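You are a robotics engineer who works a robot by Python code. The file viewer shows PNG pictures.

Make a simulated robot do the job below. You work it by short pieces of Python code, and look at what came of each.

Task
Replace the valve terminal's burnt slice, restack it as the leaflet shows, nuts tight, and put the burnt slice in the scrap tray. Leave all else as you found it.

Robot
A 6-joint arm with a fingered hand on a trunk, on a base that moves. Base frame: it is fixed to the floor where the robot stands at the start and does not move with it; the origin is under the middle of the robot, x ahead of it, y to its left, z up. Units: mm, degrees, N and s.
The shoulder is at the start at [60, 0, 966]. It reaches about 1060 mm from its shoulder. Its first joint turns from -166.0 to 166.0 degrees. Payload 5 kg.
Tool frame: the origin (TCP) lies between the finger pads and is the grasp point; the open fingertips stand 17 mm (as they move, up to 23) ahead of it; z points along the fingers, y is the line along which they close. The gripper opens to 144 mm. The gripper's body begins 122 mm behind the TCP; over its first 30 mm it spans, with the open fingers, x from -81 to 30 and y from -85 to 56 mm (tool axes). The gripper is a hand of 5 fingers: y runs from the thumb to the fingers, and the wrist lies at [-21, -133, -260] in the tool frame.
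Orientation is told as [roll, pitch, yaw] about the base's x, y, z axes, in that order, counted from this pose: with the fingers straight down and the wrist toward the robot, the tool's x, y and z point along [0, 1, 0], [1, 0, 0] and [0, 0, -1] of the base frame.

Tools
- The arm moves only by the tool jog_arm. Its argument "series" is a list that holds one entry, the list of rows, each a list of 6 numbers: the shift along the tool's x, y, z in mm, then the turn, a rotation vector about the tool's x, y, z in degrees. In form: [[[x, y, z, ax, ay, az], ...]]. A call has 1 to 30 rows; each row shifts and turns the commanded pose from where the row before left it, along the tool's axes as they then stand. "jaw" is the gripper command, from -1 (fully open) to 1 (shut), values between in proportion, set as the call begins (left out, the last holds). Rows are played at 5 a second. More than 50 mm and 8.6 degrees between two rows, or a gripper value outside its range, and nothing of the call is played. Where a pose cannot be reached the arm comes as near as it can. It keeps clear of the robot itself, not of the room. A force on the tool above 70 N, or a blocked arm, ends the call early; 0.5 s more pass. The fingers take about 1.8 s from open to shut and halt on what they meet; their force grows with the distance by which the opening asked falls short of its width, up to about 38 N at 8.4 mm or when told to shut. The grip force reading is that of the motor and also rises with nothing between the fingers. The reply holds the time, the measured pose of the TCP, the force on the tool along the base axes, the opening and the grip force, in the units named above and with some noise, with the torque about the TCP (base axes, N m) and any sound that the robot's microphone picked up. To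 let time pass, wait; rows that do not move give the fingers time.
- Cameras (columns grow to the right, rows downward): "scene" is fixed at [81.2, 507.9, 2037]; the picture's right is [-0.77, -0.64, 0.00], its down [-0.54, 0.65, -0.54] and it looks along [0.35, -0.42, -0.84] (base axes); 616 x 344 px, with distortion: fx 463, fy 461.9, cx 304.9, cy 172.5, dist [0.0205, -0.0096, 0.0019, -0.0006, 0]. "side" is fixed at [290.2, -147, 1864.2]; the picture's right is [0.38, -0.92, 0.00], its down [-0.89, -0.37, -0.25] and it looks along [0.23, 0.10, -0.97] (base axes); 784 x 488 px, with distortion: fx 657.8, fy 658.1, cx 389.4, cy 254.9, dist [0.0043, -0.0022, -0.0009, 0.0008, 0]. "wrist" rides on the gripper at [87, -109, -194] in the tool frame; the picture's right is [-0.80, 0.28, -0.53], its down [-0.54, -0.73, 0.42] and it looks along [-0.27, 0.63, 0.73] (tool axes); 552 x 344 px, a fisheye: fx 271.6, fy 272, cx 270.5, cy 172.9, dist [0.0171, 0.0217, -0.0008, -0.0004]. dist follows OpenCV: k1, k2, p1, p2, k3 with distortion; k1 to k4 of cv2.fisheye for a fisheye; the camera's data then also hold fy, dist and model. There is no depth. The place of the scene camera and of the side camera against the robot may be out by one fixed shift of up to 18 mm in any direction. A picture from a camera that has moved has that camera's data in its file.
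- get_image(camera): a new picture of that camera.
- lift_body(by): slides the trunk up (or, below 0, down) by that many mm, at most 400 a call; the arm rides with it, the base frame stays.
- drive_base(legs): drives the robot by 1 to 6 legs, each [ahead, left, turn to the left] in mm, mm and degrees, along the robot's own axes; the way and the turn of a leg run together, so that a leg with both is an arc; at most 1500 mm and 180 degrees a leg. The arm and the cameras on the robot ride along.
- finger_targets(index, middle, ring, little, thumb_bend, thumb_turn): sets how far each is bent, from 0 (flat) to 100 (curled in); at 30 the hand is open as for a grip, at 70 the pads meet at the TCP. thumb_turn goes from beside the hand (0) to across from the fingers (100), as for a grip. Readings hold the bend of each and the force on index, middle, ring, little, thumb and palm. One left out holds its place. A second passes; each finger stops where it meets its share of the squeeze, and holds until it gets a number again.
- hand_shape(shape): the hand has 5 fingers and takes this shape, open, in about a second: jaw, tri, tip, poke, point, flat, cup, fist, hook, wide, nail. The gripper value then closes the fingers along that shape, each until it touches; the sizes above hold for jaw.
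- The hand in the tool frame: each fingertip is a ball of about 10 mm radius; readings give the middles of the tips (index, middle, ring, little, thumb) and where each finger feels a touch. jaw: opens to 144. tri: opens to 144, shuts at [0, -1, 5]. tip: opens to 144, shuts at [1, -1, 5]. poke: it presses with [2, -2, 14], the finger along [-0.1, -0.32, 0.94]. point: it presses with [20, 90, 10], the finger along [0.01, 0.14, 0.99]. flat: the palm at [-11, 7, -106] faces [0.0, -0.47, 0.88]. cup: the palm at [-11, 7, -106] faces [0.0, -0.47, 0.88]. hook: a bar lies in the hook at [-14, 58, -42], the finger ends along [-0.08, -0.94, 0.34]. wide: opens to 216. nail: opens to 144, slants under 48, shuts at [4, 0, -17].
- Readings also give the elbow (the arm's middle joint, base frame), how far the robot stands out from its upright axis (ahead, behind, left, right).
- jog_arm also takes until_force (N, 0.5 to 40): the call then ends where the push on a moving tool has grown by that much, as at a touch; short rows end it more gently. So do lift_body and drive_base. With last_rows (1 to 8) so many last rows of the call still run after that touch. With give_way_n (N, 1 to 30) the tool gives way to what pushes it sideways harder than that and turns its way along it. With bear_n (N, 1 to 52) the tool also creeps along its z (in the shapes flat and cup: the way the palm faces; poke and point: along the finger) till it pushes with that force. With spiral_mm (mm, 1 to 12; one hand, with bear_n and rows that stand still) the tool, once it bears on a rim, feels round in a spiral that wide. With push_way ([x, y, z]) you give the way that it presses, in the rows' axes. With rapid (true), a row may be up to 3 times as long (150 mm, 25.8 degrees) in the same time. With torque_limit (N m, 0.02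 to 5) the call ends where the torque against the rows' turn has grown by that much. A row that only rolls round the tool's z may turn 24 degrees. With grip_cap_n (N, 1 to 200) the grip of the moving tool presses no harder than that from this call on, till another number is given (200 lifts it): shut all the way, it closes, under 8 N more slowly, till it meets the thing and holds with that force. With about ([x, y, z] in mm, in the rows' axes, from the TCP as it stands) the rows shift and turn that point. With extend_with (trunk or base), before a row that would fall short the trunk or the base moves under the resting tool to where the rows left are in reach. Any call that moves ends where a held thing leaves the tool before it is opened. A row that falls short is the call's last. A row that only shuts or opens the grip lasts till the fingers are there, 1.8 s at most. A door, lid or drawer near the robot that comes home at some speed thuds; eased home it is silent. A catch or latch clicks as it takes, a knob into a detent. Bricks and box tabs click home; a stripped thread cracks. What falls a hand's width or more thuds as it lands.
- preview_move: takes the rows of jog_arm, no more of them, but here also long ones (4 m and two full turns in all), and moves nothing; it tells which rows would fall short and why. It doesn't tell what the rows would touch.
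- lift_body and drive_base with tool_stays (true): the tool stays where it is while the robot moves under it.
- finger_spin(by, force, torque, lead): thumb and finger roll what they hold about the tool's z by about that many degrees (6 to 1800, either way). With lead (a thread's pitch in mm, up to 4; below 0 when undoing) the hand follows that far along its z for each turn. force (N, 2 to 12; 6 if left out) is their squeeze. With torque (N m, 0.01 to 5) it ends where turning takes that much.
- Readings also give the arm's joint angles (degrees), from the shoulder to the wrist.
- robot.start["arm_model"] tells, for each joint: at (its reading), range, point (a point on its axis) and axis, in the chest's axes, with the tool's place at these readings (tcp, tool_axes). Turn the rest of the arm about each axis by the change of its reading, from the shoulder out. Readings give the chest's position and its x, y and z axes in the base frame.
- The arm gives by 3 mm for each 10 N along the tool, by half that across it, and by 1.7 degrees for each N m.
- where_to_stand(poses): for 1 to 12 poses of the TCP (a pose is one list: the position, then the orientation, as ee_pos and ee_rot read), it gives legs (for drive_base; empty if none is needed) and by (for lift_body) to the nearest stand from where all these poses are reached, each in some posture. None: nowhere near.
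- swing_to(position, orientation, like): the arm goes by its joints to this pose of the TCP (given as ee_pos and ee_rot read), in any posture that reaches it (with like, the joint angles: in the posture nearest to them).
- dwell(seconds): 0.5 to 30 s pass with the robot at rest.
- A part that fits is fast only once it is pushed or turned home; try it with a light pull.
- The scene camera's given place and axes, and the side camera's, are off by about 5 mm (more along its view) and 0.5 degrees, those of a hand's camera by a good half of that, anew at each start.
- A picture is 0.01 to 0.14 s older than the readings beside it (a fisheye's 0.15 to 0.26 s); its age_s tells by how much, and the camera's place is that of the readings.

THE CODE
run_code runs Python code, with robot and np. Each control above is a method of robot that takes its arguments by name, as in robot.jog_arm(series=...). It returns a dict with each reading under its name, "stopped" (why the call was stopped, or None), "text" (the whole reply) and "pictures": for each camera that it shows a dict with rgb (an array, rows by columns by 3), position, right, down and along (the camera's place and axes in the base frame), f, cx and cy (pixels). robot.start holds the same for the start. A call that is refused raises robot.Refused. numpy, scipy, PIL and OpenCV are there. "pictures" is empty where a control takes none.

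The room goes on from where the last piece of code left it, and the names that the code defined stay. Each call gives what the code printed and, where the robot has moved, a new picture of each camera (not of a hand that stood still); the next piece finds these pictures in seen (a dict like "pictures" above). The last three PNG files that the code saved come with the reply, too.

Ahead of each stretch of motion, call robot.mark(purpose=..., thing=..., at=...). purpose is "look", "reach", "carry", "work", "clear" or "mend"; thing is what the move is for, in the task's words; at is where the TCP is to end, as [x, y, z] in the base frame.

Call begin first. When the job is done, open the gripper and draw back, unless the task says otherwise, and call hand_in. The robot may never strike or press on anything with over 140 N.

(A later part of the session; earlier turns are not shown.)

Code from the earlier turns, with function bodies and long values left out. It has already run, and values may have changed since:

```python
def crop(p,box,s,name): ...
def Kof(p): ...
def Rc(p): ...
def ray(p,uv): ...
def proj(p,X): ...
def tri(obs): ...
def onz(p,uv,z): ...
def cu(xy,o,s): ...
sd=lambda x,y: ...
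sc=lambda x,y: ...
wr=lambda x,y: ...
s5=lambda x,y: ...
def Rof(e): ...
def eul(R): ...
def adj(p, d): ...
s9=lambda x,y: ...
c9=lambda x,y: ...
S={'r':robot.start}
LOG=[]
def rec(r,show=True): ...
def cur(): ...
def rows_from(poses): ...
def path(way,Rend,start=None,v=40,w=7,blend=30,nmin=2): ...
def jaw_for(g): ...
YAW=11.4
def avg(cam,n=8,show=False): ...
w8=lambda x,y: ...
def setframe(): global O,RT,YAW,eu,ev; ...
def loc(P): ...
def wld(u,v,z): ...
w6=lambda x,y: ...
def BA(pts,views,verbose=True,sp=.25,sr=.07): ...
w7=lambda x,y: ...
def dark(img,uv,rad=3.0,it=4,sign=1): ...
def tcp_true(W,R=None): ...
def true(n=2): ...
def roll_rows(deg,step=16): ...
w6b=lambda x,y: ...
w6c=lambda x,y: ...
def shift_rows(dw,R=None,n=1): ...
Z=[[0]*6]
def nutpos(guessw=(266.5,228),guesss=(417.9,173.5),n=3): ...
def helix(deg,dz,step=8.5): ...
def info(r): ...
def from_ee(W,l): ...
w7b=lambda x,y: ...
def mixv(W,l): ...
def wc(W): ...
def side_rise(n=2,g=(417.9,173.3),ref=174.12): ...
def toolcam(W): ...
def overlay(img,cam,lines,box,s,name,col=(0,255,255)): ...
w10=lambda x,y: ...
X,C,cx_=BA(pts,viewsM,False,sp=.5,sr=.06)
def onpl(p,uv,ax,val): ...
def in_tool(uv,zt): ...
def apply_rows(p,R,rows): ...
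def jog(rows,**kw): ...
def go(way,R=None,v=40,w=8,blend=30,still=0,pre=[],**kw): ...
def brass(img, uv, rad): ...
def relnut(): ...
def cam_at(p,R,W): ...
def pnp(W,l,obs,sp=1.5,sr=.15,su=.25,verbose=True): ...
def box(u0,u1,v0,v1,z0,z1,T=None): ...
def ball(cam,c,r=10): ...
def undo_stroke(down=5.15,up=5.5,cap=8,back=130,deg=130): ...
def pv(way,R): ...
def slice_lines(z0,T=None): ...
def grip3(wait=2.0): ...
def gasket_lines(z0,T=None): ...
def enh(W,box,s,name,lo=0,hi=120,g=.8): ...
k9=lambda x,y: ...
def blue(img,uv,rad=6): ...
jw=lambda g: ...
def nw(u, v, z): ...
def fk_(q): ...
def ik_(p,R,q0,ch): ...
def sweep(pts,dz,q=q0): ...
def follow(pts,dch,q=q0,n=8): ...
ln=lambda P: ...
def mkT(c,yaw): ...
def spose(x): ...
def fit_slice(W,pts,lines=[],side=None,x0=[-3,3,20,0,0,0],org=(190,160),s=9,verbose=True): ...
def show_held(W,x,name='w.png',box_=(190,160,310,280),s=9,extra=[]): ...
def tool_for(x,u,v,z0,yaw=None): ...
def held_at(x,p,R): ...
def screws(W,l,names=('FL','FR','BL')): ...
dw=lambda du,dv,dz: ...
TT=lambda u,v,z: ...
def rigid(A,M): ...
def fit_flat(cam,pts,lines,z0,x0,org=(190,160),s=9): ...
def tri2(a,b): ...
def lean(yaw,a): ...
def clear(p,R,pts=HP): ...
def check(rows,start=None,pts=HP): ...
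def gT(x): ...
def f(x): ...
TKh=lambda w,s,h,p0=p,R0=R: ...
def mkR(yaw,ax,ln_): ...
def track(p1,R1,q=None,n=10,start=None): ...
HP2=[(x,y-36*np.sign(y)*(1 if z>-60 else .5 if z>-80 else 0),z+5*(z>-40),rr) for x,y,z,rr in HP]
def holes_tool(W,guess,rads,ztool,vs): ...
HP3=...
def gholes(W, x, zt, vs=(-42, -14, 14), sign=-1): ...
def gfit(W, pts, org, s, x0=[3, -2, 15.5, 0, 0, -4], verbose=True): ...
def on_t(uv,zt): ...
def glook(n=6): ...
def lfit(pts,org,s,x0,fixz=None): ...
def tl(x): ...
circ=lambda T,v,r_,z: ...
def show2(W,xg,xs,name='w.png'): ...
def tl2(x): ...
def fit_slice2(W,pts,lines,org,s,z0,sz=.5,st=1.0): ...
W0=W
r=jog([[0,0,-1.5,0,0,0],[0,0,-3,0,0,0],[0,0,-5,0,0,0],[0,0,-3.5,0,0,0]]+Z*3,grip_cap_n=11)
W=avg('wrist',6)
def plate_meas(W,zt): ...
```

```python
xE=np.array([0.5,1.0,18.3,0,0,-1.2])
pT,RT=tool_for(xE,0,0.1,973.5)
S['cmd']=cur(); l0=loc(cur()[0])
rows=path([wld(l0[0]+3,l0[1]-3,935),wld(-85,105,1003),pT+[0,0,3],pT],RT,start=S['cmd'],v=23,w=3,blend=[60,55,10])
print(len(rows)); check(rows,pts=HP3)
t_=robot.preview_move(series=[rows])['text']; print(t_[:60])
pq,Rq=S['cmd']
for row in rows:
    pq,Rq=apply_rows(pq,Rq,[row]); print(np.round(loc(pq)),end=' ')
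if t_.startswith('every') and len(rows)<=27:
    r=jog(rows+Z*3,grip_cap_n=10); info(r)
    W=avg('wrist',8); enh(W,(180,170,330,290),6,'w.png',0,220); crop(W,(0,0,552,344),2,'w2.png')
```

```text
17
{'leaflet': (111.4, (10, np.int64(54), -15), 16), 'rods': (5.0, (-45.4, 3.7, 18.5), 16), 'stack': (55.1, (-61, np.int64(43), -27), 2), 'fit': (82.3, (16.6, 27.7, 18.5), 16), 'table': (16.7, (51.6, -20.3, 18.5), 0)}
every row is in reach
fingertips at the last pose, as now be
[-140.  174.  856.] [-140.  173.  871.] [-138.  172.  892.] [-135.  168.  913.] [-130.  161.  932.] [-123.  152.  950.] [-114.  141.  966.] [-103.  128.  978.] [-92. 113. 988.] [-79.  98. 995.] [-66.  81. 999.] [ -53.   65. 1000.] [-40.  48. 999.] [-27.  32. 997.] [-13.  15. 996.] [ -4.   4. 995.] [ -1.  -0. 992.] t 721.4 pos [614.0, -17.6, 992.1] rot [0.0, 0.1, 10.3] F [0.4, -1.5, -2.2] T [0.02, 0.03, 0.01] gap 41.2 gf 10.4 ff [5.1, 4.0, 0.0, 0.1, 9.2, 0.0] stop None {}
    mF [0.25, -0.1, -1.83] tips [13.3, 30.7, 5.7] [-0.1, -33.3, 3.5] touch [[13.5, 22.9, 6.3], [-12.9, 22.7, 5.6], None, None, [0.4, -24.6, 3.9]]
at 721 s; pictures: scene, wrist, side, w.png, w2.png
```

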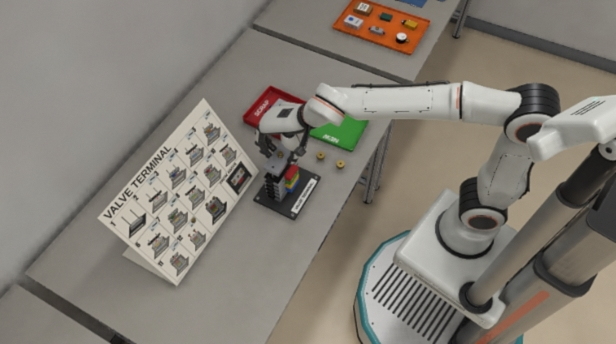

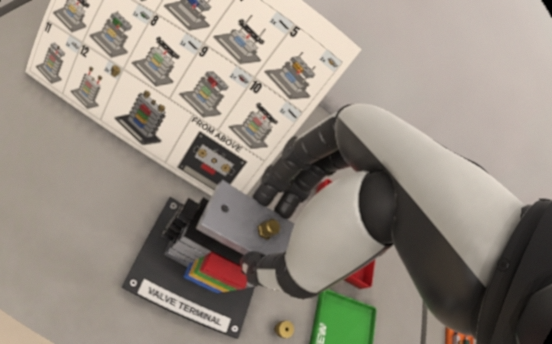

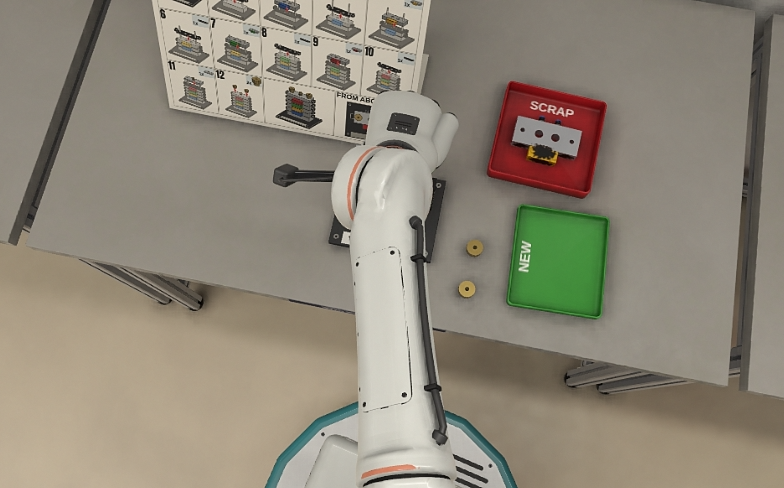

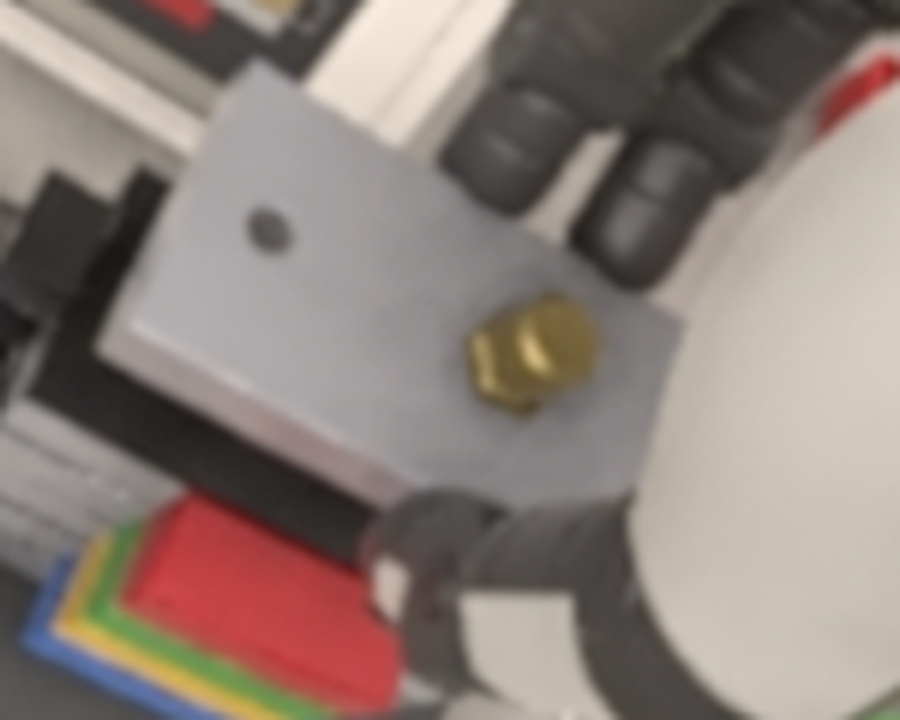

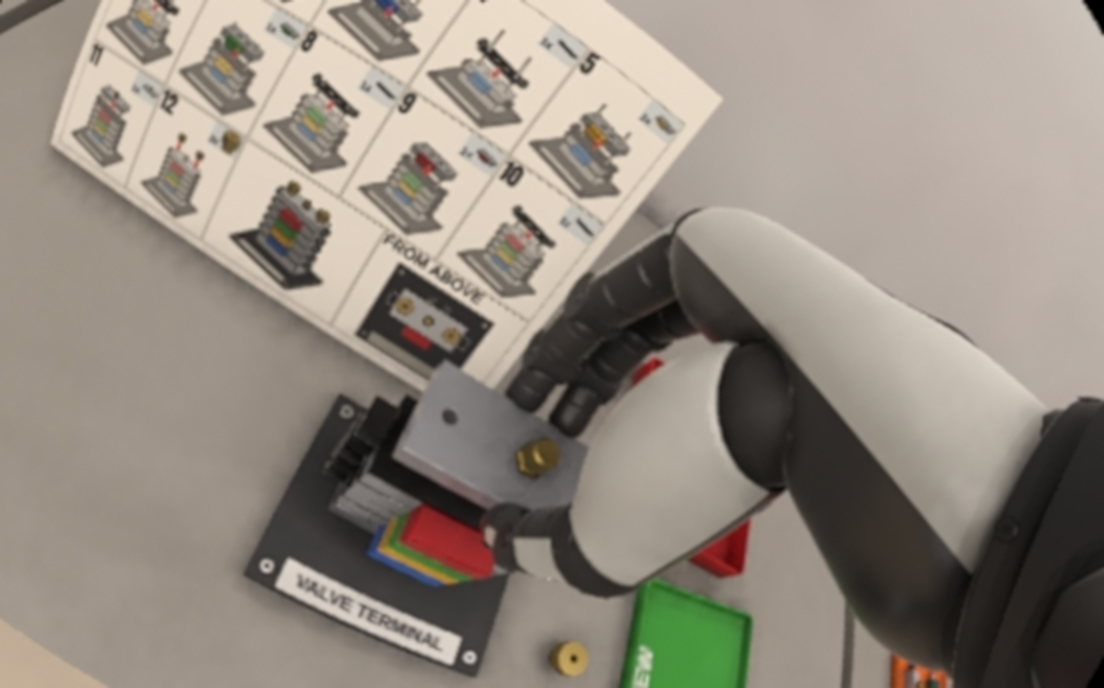

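```python
l=dict(ee_pos=W['ee'][:3],ee_rot=W['ee'][3:]) if 'ee' in W else S['r']
ob=screws(W,l); pp,RR=pnp(W,l,ob)
tc=cam_at(np.zeros(3),np.eye(3),W)
from scipy.ndimage import map_coordinates
def edge_pts(W,a,b,n=12,h=3.0):
    g_=W['rgb'].astype(float).sum(2); a=np.array(a,float); b=np.array(b,float); d=(b-a)/np.linalg.norm(b-a); nn=np.array([-d[1],d[0]]); out=[]
    for t in np.linspace(0,1,n):
        c=a+(b-a)*t; s=np.linspace(-h,h,61); v=map_coordinates(g_,[(c[1]+s*nn[1]),(c[0]+s*nn[0])],order=3); gr=np.abs(np.gradient(v)); w=np.clip(gr-.5*gr.max(),0,None); out.append(c+nn*(w@s)/w.sum())
    return np.array(out)
eb=edge_pts(W,cu((115,363),(180,170),6),cu((362,503),(180,170),6))
e1=edge_pts(W,cu((315,100),(180,170),6),cu((420,162),(180,170),6),6); e2=edge_pts(W,cu((535,228),(180,170),6),cu((560,243),(180,170),6),3); e3=edge_pts(W,cu((652,297),(180,170),6),cu((675,312),(180,170),6),3)
for zt in (4.0,5.0):
    h=plate_meas(W,zt); print('zt',zt,h,loc(pp+RR@h))
    A=np.array([loc(pp+RR@on_t(q,zt+13.5)) for q in eb]); k=np.polyfit(A[:,1],A[:,0],1); print(' front bottom',k,np.degrees(k[0]))
    A=np.array([loc(pp+RR@on_t(q,zt)) for q in np.r_[e1,e2,e3]]); k=np.polyfit(A[:,1],A[:,0],1); print(' back top',k,np.degrees(k[0]),np.round(A[:,:2],1).tolist())
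    print(' sil',loc(pp+RR@on_t(cu((560,337),(180,170),6),zt-16)),loc(pp+RR@on_t(cu((259,58),(180,170),6),zt)),loc(pp+RR@on_t(cu((97,352),(180,170),6),zt+13.5)))
```

```text
pnp corr [-0.58  0.06 -1.2   0.03  0.01 -0.08] res [ 0.08 -0.05 -0.14  0.06  0.03  0.02]
zt 4.0 [42.4 -1.   4. ] [ -1.05  41.24 986.93]
 front bottom [  0.   -25.28] 0.15628115963293485
 back top [-0.01 23.43] -0.6001140834876835 [[23.0, 43.0], [23.1, 39.2], [23.0, 35.4], [22.8, 31.6], [23.4, 27.7], [22.7, 23.9], [22.9, 2.1], [23.0, -0.4], [25.6, -3.4], [24.5, -22.0], [22.9, -24.0], [22.8, -26.4]]
 sil [  -1.01   -0.22 1002.9 ] [ 23.71  53.6  986.89] [-24.87  54.09 973.47]
zt 5.0 [42.17 -0.45  5.  ] [ -0.5   41.01 985.92]
 front bottom [  0.   -24.88] 0.15628115963291628
 back top [-0.01 24.09] -0.6001140834876462 [[23.6, 42.8], [23.8, 38.9], [23.6, 35.1], [23.5, 31.3], [24.0, 27.4], [23.3, 23.5], [23.5, 1.7], [23.7, -0.8], [26.3, -3.9], [25.2, -22.5], [23.6, -24.5], [23.5, -27.0]]
 sil [  -0.42   -0.7  1001.9 ] [ 24.37  53.43 985.89] [-24.47  53.93 972.47]
at 721 s; pictures: none, as the robot has not moved
```

```python
p,R=S['cmd']
d=dw(0.6,0.7,0)
P=[(p,R),(p+d+[0,0,-1.5],R)]+[(p+d+[0,0,-z],R) for z in (3.5,5.5,7.5,9.5,12,15)]
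r=jog(rows_from(P)+Z*2,until_force=3); info(r)
W=avg('wrist',4); enh(W,(180,170,330,290),6,'w.png',0,220)
l=dict(ee_pos=W['ee'][:3],ee_rot=W['ee'][3:]) if 'ee' in W else S['r']
ob=screws(W,l); pp,RR=pnp(W,l,ob); h=plate_meas(W,4.6); print(h,loc(pp+RR@h))
```

```text
t 723.5 pos [615.4, -16.5, 978.7] rot [0.0, 0.0, 10.3] F [1.6, -0.7, -1.6] T [0.02, -0.04, 0.02] gap 43.1 gf 9.6 ff [5.5, 4.4, 0.0, 0.1, 9.7, 0.0] stop stopped in row 8: the force on the tool changed by as much as was asked; the commanded pose now lies on the row's line, as far along as the tool got {}
    mF None tips [12.8, 31.5, 6.7] [-0.1, -33.3, 3.5] touch [[12.9, 23.5, 5.9], [-12.4, 23.3, 5.0], None, None, [0.2, -24.3, 4.0]]
pnp corr [-0.61  0.18  1.2   0.04 -0.01 -0.07] res [-0.18  0.11 -0.03 -0.01  0.23 -0.1 ]
[42.71 -0.57  4.6 ] [  0.98  42.48 975.33]
at 724 s; pictures: scene, wrist, side, w.png
```

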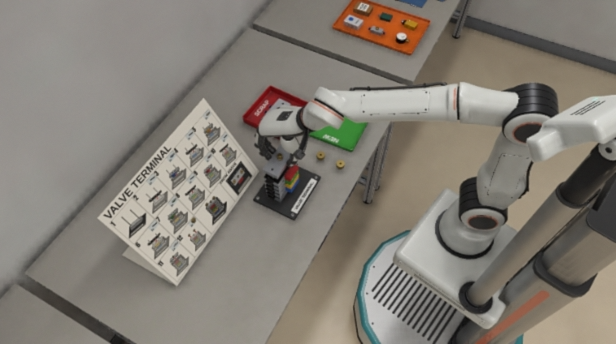

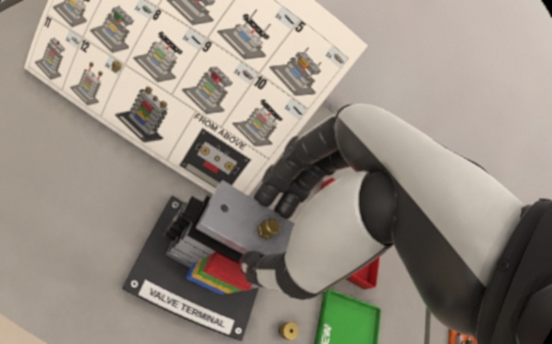

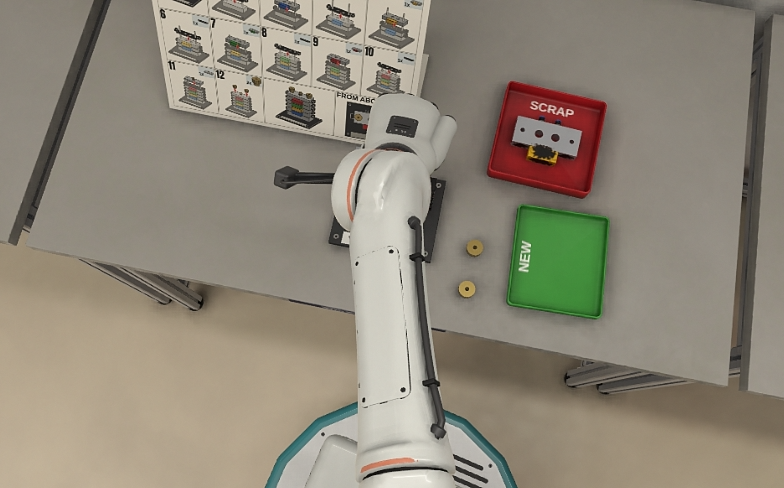

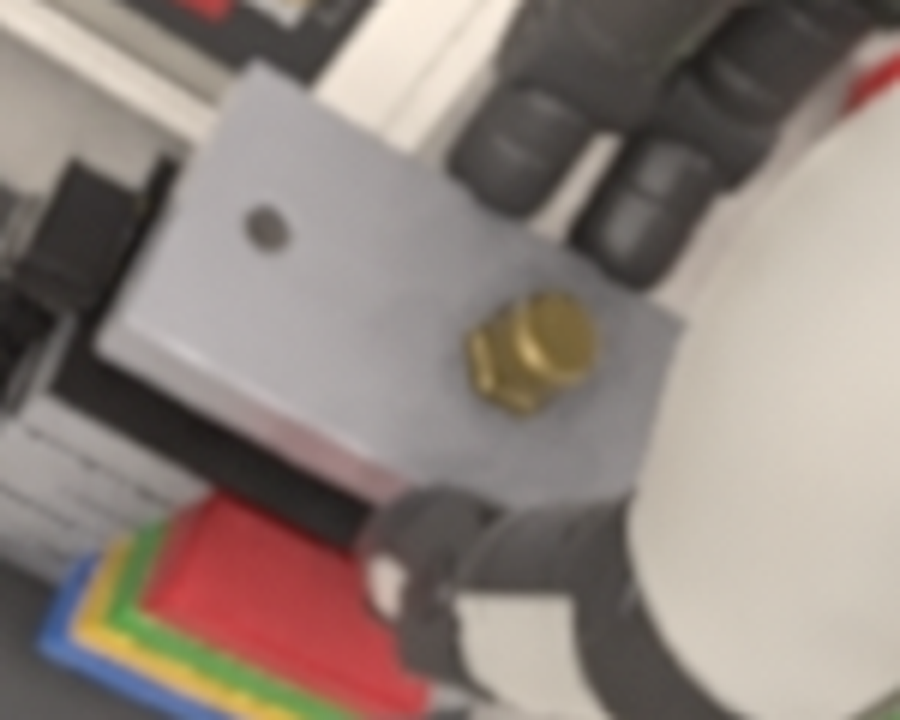

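```python
p,R=S['cmd']
d=dw(0.0,-0.2,0)
zz=p[2]
P=[(p,R)]+[(np.array([*(p+d)[:2],z]),R) for z in (zz-3,zz-8,zz-13,961.5,959.5,958,956.5,955.3)]
r=jog(rows_from(P)+Z*2,until_force=5); info(r)
W=avg('wrist',4); enh(W,(160,170,330,310),6,'w.png',0,220)
Sd=avg('side',10); crop(Sd,(445,230,500,305),12,'s.png'); Sc=avg('scene',10); crop(Sc,(305,140,355,180),16,'c.png')
```

```text
t 725.7 pos [614.8, -15.7, 956.9] rot [0.0, 0.1, 10.3] F [0.4, 0.1, -2.9] T [0.0, -0.03, -0.01] gap 42.9 gf 10.3 ff [5.0, 3.9, 0.1, 0.0, 8.9, 0.0] stop None {}
    mF [0.17, -0.2, -2.26] tips [13.0, 30.1, 5.0] [-0.5, -34.1, 4.1] touch [[12.3, 21.8, 4.9], [-13.2, 23.1, 5.1], None, None, [-0.4, -24.8, 3.6]]
at 726 s; pictures: scene, wrist, side, w.png, s.png, c.png
```

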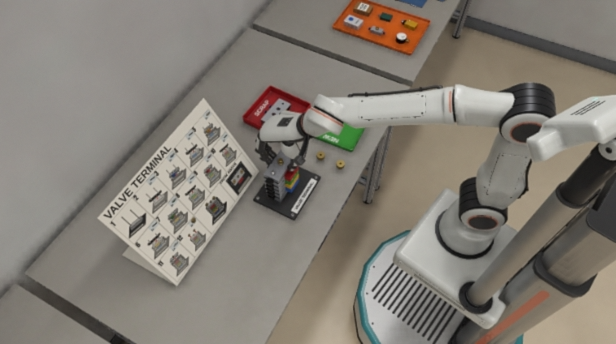

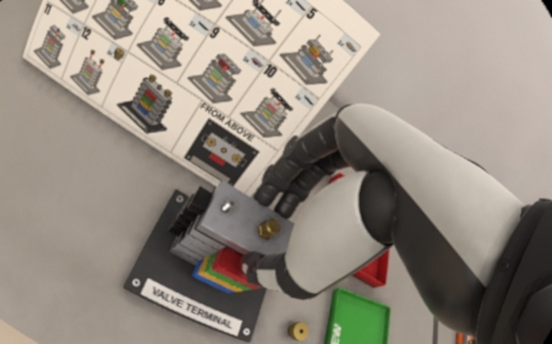

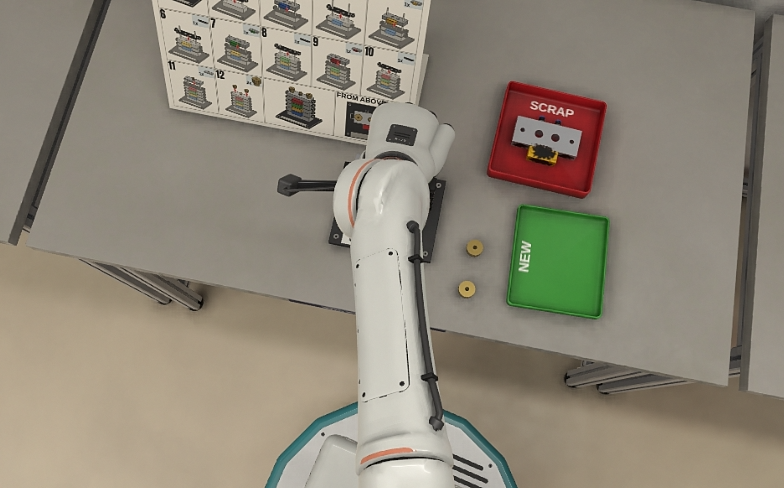

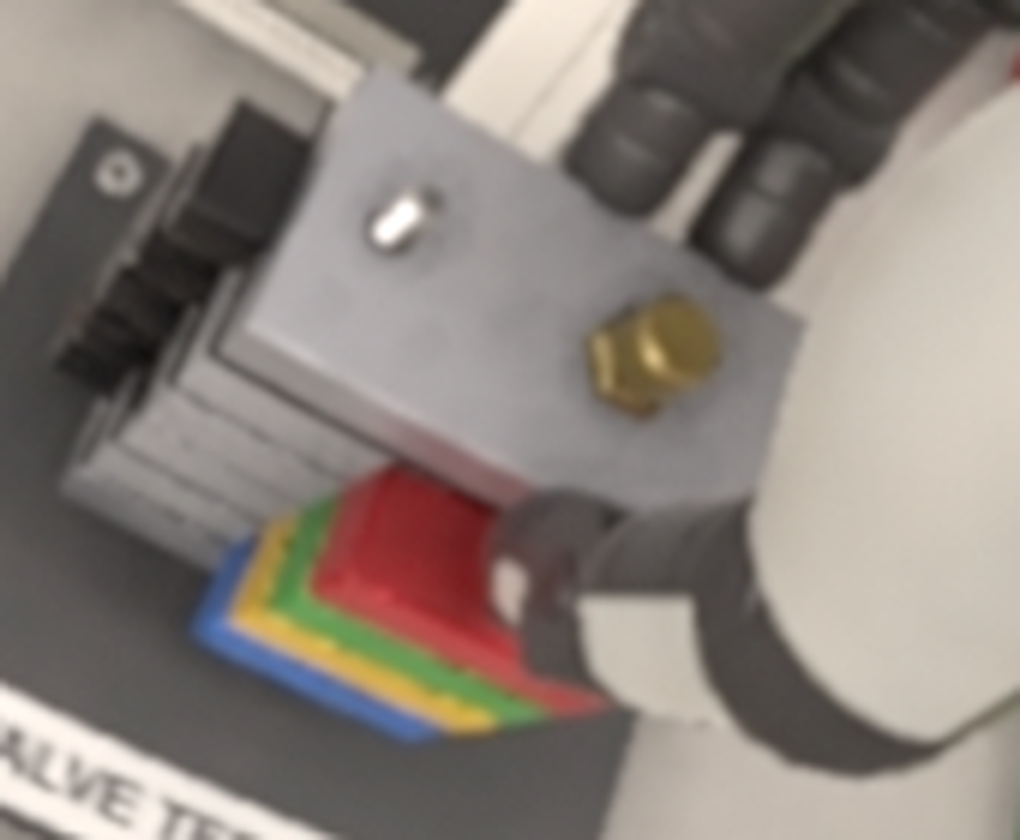

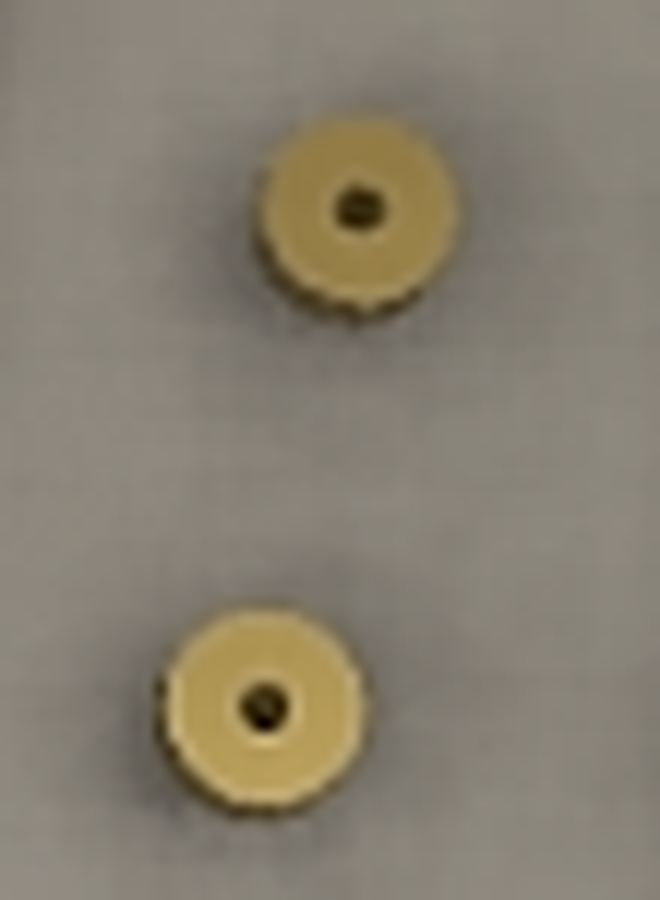

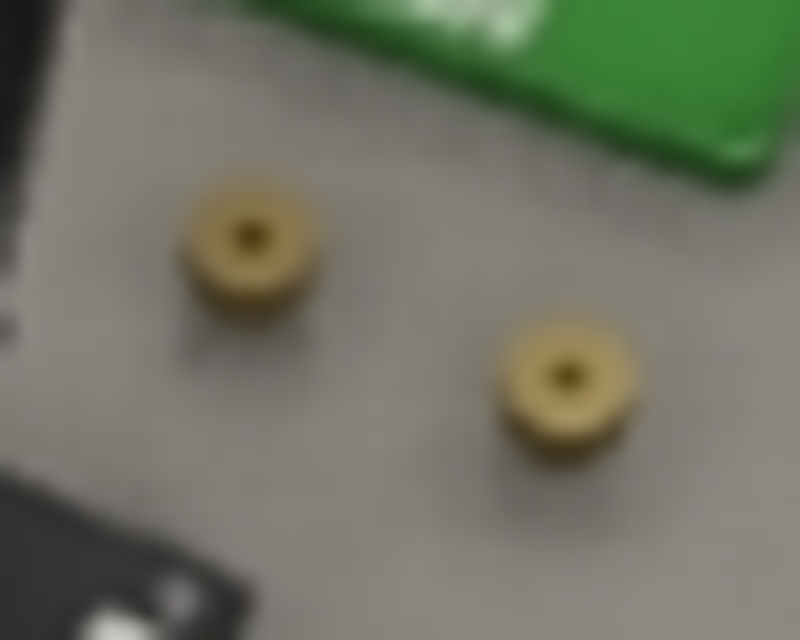

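```python
r=jog([[0,0,1,0,0,0]]*3+Z*2,until_force=3.5); info(r)
nA=dark(Sd['rgb'],cu((360,209),(445,230),12)); nB=dark(Sd['rgb'],cu((265,708),(445,230),12))
cA=dark(Sc['rgb'],cu((251,236),(305,140),16),rad=2.2); cB=dark(Sc['rgb'],cu((568,375),(305,140),16),rad=2.2)
for a_,b_ in((nA,cA),(nB,cB)):
    Xn,e=tri([(C['side'],a_),(C['scene'],b_)]); print(loc(Xn),e,loc(onz(C['side'],a_,841)))
for l in LOG:
    if l.get('shape')=='tip' and (355<l['time']<393 or 205<l['time']<262): print(l['time'],np.round(loc(np.array(l['ee_pos'])),1),l['ee_rot'],l['finger_gap'],l['finger forces'][0],l['finger forces'][4],l.get('mean force'),l['wrist_torque'],[l['touch'][i] for i in (0,4)] if l.get('touch') else None)
```

```text
t 727.0 pos [614.7, -16.5, 956.8] rot [0.0, 0.1, 10.3] F [0.7, -1.1, 0.6] T [-0.02, 0.03, 0.03] gap 43.0 gf 9.8 ff [5.5, 4.4, 0.0, 0.0, 9.5, 0.0] stop stopped in row 4: the force on the tool changed by as much as was asked; the commanded pose now lies on the row's line, as far along as the tool got {}
    mF None tips [13.0, 30.1, 5.0] [0.1, -34.2, 4.8] touch [[11.5, 23.3, 4.5], [-12.1, 22.9, 5.2], None, None, [0.0, -24.0, 3.7]]
[ -52.29 -150.43  840.16] [[0.0, -0.0], [0.0, 0.0]] [ -52.59 -150.37  841.  ]
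[-122.33 -149.47  841.02] [[0.0, -0.0], [0.0, 0.0]] [-122.38 -149.47  841.  ]
205.1 [  1.4 -43.2 972. ] [0.3, -0.4, -53.4] 32.5 0.1 0.0 None [-0.02, -0.06, -0.03] None
210.2 [  0.3 -41.4 973.6] [-0.2, 0.1, 76.7] 18.2 8.6 5.3 [-1.71, 4.04, -0.76] [0.04, -0.03, -0.07] [[2.1, 13.5, 6.3], [-1.1, -11.5, 4.1]]
211.4 [  1.8 -42.4 973.9] [-0.2, 0.1, 76.9] 17.5 7.8 5.4 [-1.92, 4.42, -6.08] [0.02, -0.04, -0.03] [[2.5, 13.2, 5.6], [-1.2, -12.1, 3.6]]
216.2 [  1.4 -43.2 971. ] [0.2, -0.2, -53.4] 36.7 0.1 0.1 None [0.03, 0.02, 0.02] None
221.6 [  2.3 -41.1 973. ] [0.0, -0.1, 76.7] 21.1 7.4 5.3 [-2.05, 3.47, -4.42] [0.03, -0.02, -0.05] [[3.3, 12.0, 5.8], [-0.8, -13.9, 4.0]]
226.2 [  2.6 -43.1 970.2] [0.5, -0.4, -53.3] 34.8 0.0 0.1 None [0.01, 0.08, -0.02] None
231.4 [  0.8 -41.9 972.4] [-0.1, -0.2, 76.7] 19.4 7.9 5.4 [-2.14, 3.09, -4.31] [0.05, 0.01, -0.02] [[1.9, 12.0, 5.3], [-1.2, -12.1, 2.9]]
236.2 [  2.7 -41.1 970.5] [0.2, -0.1, -53.4] 35.9 0.0 0.0 None [-0.01, -0.02, 0.05] None
241.4 [  1.4 -43.5 975.1] [-0.1, 0.0, 76.6] 16.3 8.2 5.2 [-1.01, 3.18, -0.6] [0.05, 0.02, -0.01] [[1.6, 11.6, 5.6], [1.2, -13.1, 4.2]]
242.9 [  1.4 -43.2 999.6] [-0.1, 0.1, 76.6] 16.4 6.3 6.4 [-0.26, 0.06, -0.17] [-0.01, 0.01, 0.0] [[1.3, 11.7, 5.3], [-0.4, -12.8, 4.2]]
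245.8 [ -50.5 -150.8  847. ] [0.0, 0.0, 11.5] 16.4 6.3 6.2 None [0.0, -0.01, -0.01] [[1.0, 11.3, 5.4], [0.4, -12.5, 3.8]]
247.7 [ -51.3 -150.5  838.3] [0.0, 0.0, 11.6] 16.5 6.8 6.7 None [0.04, -0.02, 0.0] [[1.1, 10.7, 6.5], [0.9, -12.8, 4.3]]
249.4 [ -51.2 -150.6  838.5] [0.0, 0.0, 11.6] 42.8 0.0 0.0 [-0.22, -0.19, -0.2] [0.02, 0.0, 0.03] None
252.6 [  3.5  43.9 988.4] [-0.1, -0.2, -53.9] 42.8 0.1 0.1 None [0.01, -0.01, 0.02] None
253.8 [  0.8  42.5 970.8] [0.0, 0.2, -53.4] 43.0 0.0 0.1 [-0.23, -0.4, 0.65] [-0.22, 0.01, -0.1] None
254.5 [  0.7  42.  970.1] [-0.1, 0.0, -53.5] 43.6 0.1 0.0 None [0.06, 0.0, 0.03] None
257.3 [  1.6  41.  969.7] [0.4, -0.1, -47.7] 13.5 8.7 13.6 [-0.27, -0.47, 6.03] [0.56, -0.2, 0.03] [[2.5, 11.6, 5.5], [-1.6, -12.8, 3.7]]
258.6 [  0.5  41.7 970.5] [0.2, -0.2, -35.5] 11.5 8.7 14.6 [-0.01, -0.73, 6.03] [0.16, 0.43, 0.12] [[0.1, 11.2, 5.8], [-1.8, -12.3, 4.8]]
358.2 [  0.4  40.8 972.3] [0.0, -0.2, -53.4] 34.8 0.0 0.0 None [-0.05, -0.01, -0.01] None
363.4 [  0.4  41.2 976.7] [-0.1, 0.0, 76.6] 20.3 7.2 4.8 [1.3, 1.65, -4.44] [-0.03, 0.0, -0.02] [[2.0, 13.2, 6.1], [-1.6, -11.8, 4.9]]
368.3 [ -0.   42.8 972.3] [0.3, -0.2, -53.1] 34.8 0.0 0.1 None [0.01, 0.03, 0.0] None
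373.0 [  1.   43.1 975.9] [-0.1, 0.1, 76.6] 18.6 7.8 5.3 [1.9, 2.33, -4.74] [0.01, -0.01, -0.02] [[2.4, 13.1, 5.1], [-2.0, -11.4, 4.0]]
377.9 [ -0.2  41.4 972.4] [-0.1, -0.1, -53.4] 35.4 0.0 0.1 None [-0.02, -0.02, 0.03] None
382.8 [  0.6  41.6 976. ] [0.1, -0.1, 76.7] 22.4 7.2 6.0 [1.16, 1.35, -0.35] [0.03, -0.02, -0.01] [[2.6, 13.1, 6.0], [0.0, -12.9, 3.9]]
384.7 [  -1.5   42.8 1004.7] [0.1, 0.0, 76.7] 22.3 6.4 6.9 [-0.22, 0.17, -0.29] [0.03, -0.02, -0.03] [[3.2, 13.2, 5.1], [0.4, -12.8, 3.6]]
388.5 [-123.2 -149.7  850.8] [-0.1, -0.2, 11.2] 22.1 6.2 6.7 None [0.01, 0.02, -0.01] [[3.1, 12.4, 5.8], [-0.4, -13.1, 4.4]]
390.9 [-122.2 -149.4  838.5] [-0.1, -0.2, 11.2] 21.9 6.4 6.7 None [0.01, 0.01, 0.02] [[2.3, 12.7, 5.4], [-0.4, -13.5, 3.9]]
392.6 [-123.9 -149.7  837.3] [-0.1, -0.2, 11.2] 42.0 0.0 0.3 [-0.13, 0.11, 0.6] [-0.02, -0.03, 0.0] None
at 727 s; pictures: scene, wrist, side
```

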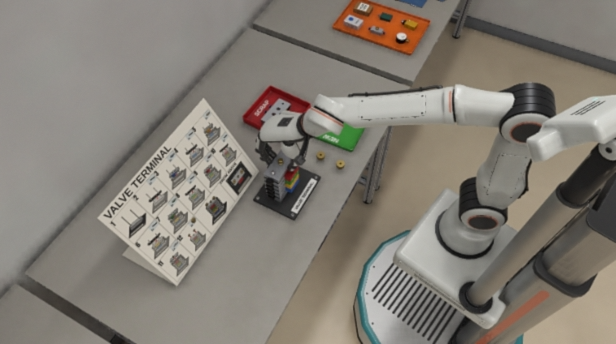

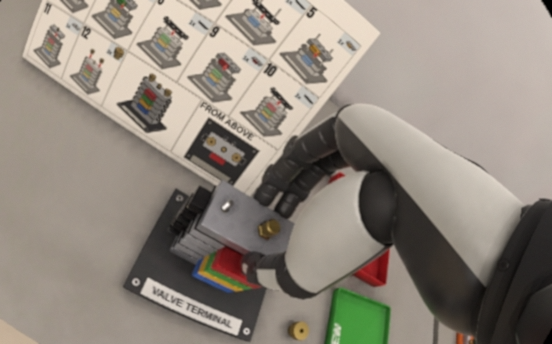

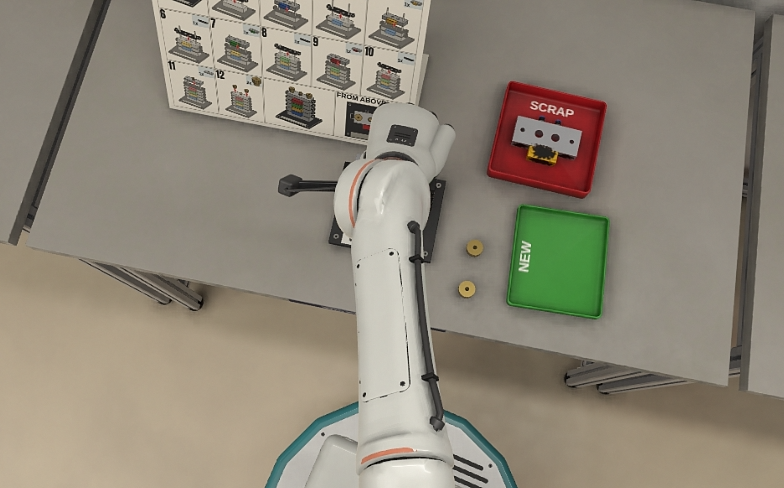

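```python
robot.mark(purpose='clear',thing='end plate',at=[float(x) for x in cur()[0]])
r=rec(robot.hand_shape(shape='tip')); print(r['fingertips'],r['shape'])
cN=wld(-52.4,-150.4,0); RN=Rof([0,0,YAW+4]); gN=cN-RN@[1.0,-0.3,0]
S['cmd']=cur(); l0=loc(cur()[0])
rows=path([wld(l0[0],l0[1]-3,1012),wld(-35,-125,1000),gN+[0,0,915],gN+[0,0,868]],RN,start=S['cmd'],v=28,w=5,blend=[22,50,40])
print(len(rows)); check(rows,pts=HP2)
t_=robot.preview_move(series=[rows])['text']; print(t_[:60])
pq,Rq=S['cmd']
for row in rows:
    pq,Rq=apply_rows(pq,Rq,[row]); print(np.round(loc(pq)),end=' ')
```

```text
t 728.0 pos [614.5, -15.7, 956.8] rot [0.0, 0.0, 10.3] F [0.5, 0.1, -0.3] T [-0.03, -0.01, -0.03] gap 137.8 gf 0.0 ff [0.0, 0.0, 0.1, 0.1, 0.0, 0.0] stop None {}
[[0.9, 79.0, 4.2], [-12.7, -6.1, -63.7], [-34.5, -9.8, -80.3], [-51.2, -10.5, -92.8], [-0.5, -81.7, 2.7]] tip
14
{'leaflet': (89.4, (10, np.int64(62), -15), 0), 'rods': (40.1, (9, np.int64(54), 5), 4), 'stack': (43.1, (0, np.int64(-55), 3), 0), 'fit': (58.5, (-16, np.int64(54), 7), 0), 'table': (30.0, (-16, np.int64(54), 7), 13)}
every row is in reach
fingertips at the last pose, as now be
[  1.   0. 964.] [  1.  -1. 982.] [  -1.   -7. 1006.] [  -7.  -30. 1009.] [ -14.  -54. 1007.] [ -21.  -78. 1005.] [ -29. -102.  999.] [ -36. -122.  986.] [ -42. -135.  966.] [ -46. -143.  942.] [ -50. -148.  918.] [ -52. -151.  893.] [ -52. -151.  876.] [ -52. -151.  868.]
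at 728 s; pictures: scene, wrist, side
```

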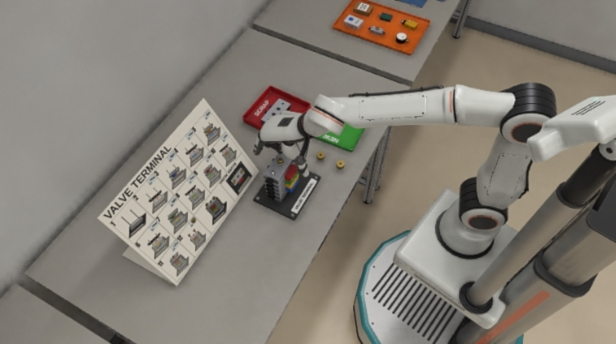

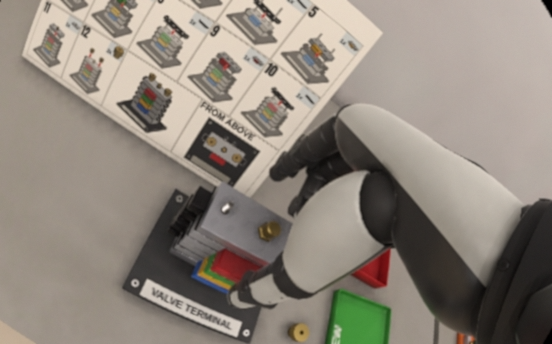

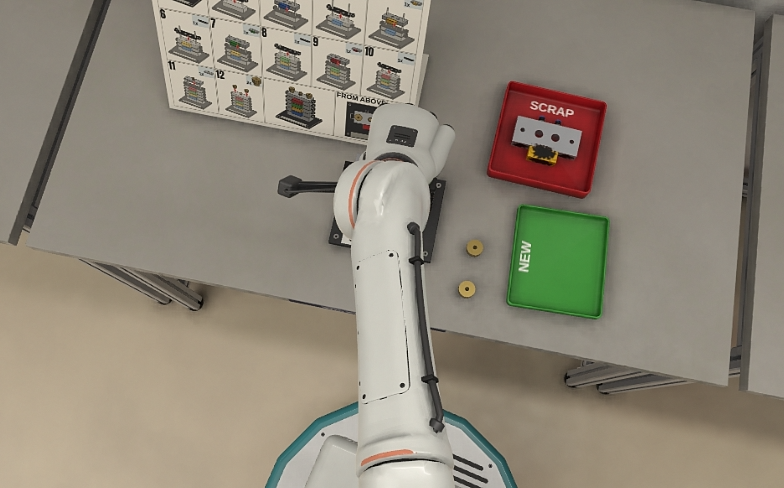

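```python
robot.mark(purpose='reach',thing='nut',at=[float(x) for x in gN+[0,0,838.3]])
r=jog(rows+Z*2,jaw=jaw_for(42)); info(r); print(r['fingertips'])
W=avg('wrist',6); enh(W,(215,180,325,290),8,'w.png',0,220)
Sd=avg('side',4); crop(Sd,(320,140,460,270),7,'s.png')
tc=cam_at(np.zeros(3),np.eye(3),W); zt=cur()[0][2]-840.6
h=dark(W['rgb'],proj(tc,np.array([1,0,zt]))[0],rad=4.5,it=8); print(h,on_t(h,zt))
```

```text
t 731.9 pos [592.4, -176.3, 866.4] rot [0.0, -0.1, 15.3] F [-0.3, 0.2, 0.7] T [-0.01, -0.02, 0.02] gap 44.0 gf 0.1 ff [0.0, 0.0, 0.0, 0.0, 0.1, 0.0] stop None {}
    mF [0.26, 0.01, -0.32] tips [1.5, 30.7, 4.8] [0.0, -31.6, 3.5] touch None
[[1.5, 30.7, 4.8], [-12.1, -4.6, -66.3], [-35.5, -10.2, -77.7], [-51.6, -11.9, -87.4], [0.0, -31.6, 3.5]]
[250.07 234.45] [ 3.36  0.63 25.8 ]
at 732 s; pictures: scene, wrist, side, w.png, s.png
```

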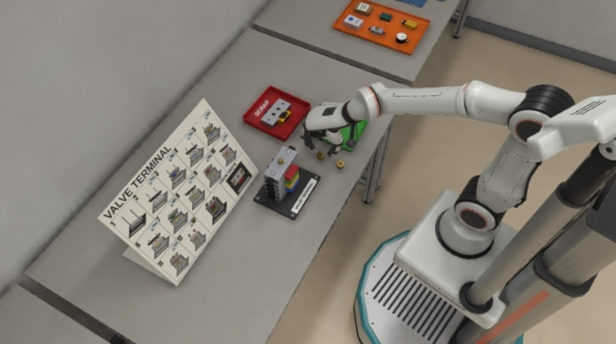

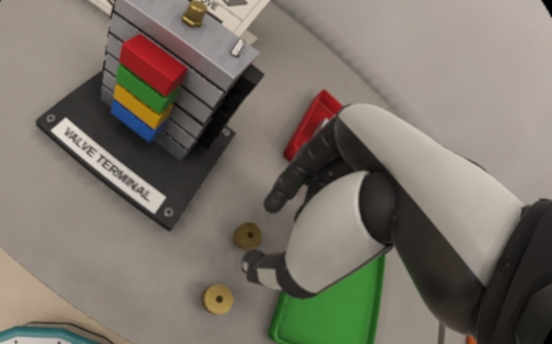

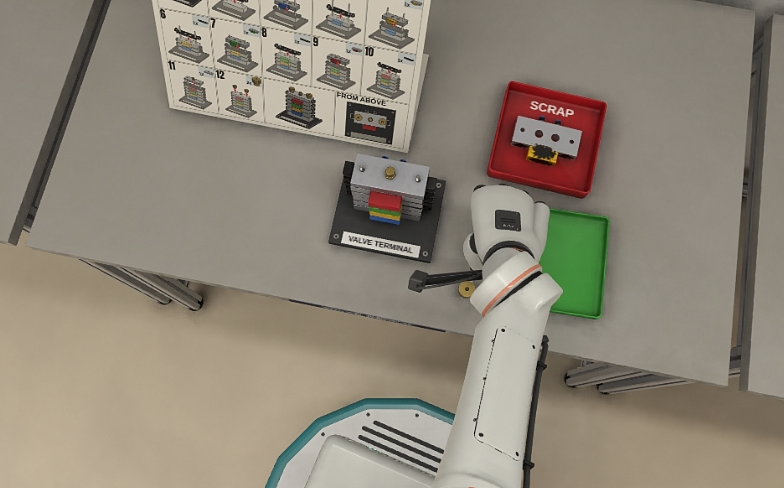

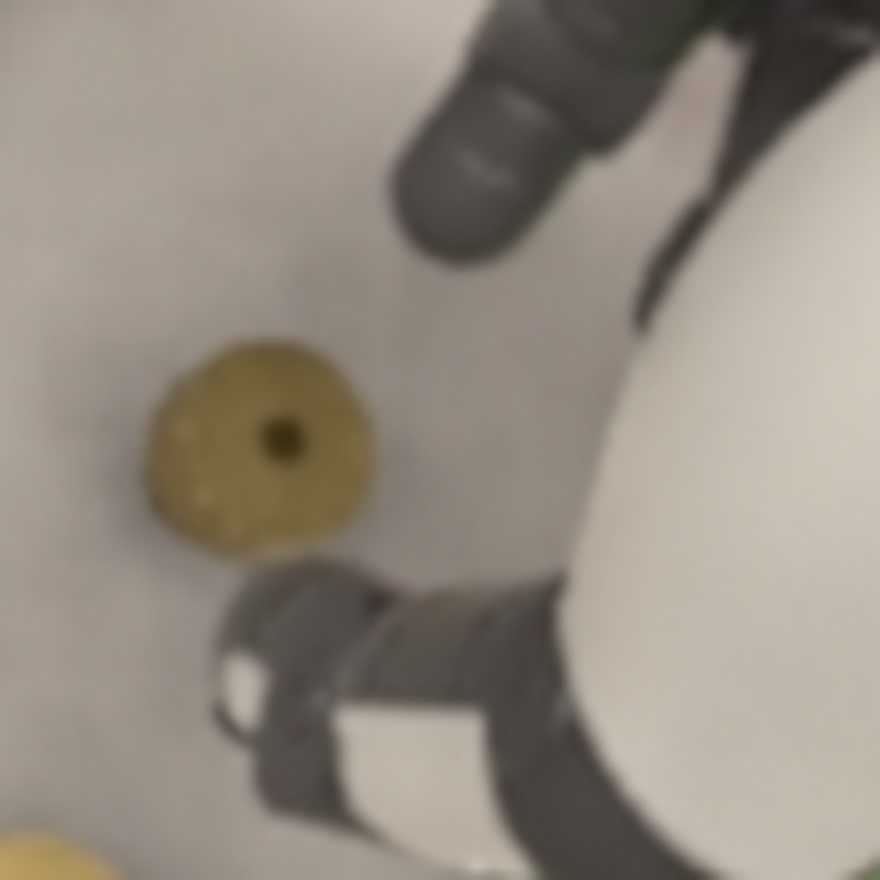

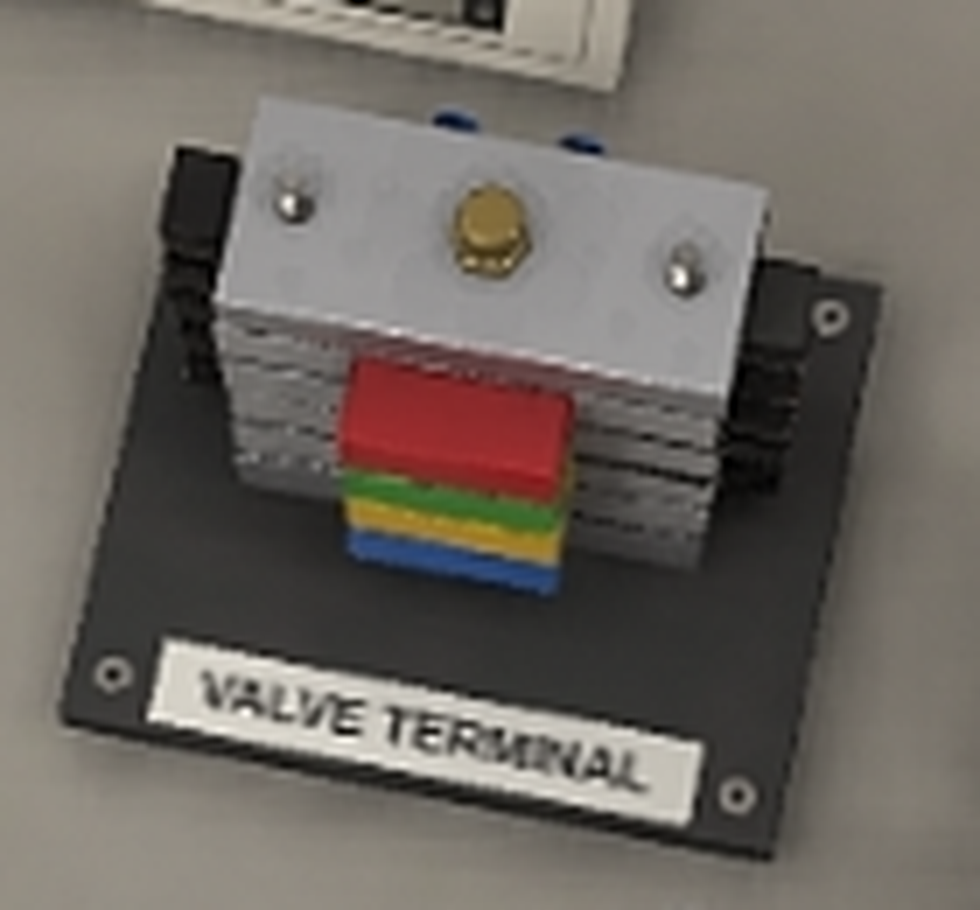

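```python
print(on_t((267,228),-2),on_t((267,228),-3))
p,R=S['cmd']
t1=p+R@[2.1,0.9,0]
P=[(p,R)]+[(np.array([*(p+(t1-p)*f)[:2],z]),R) for f,z in((.6,863),(1,854),(1,846),(1,841),(1,839))]
r=jog(rows_from(P)+Z*2); info(r)
W=avg('wrist',6); enh(W,(215,180,325,290),8,'w.png',0,220)
l=dict(ee_pos=W['ee'][:3],ee_rot=W['ee'][3:]) if 'ee' in W else S['r']
zt=cur()[0][2]-840.6
h=dark(W['rgb'],proj(tc,np.array([1,0,zt]))[0],rad=5,it=8); print(h,on_t(h,zt))
```

```text
[ 0.99  0.64 -2.  ] [ 1.43  0.07 -3.  ]
t 733.7 pos [594.7, -172.9, 837.3] rot [0.0, -0.1, 15.3] F [0.4, -0.6, 0.4] T [-0.01, -0.01, 0.0] gap 44.0 gf 0.0 ff [0.1, 0.1, 0.1, 0.1, 0.0, 0.0] stop None {}
    mF [-0.64, 0.02, -0.03] tips [1.5, 30.7, 4.8] [0.0, -31.6, 3.5] touch None
[267.2  230.04] [ 0.74 -1.79 -3.3 ]
at 734 s; pictures: scene, wrist, side, w.png
```

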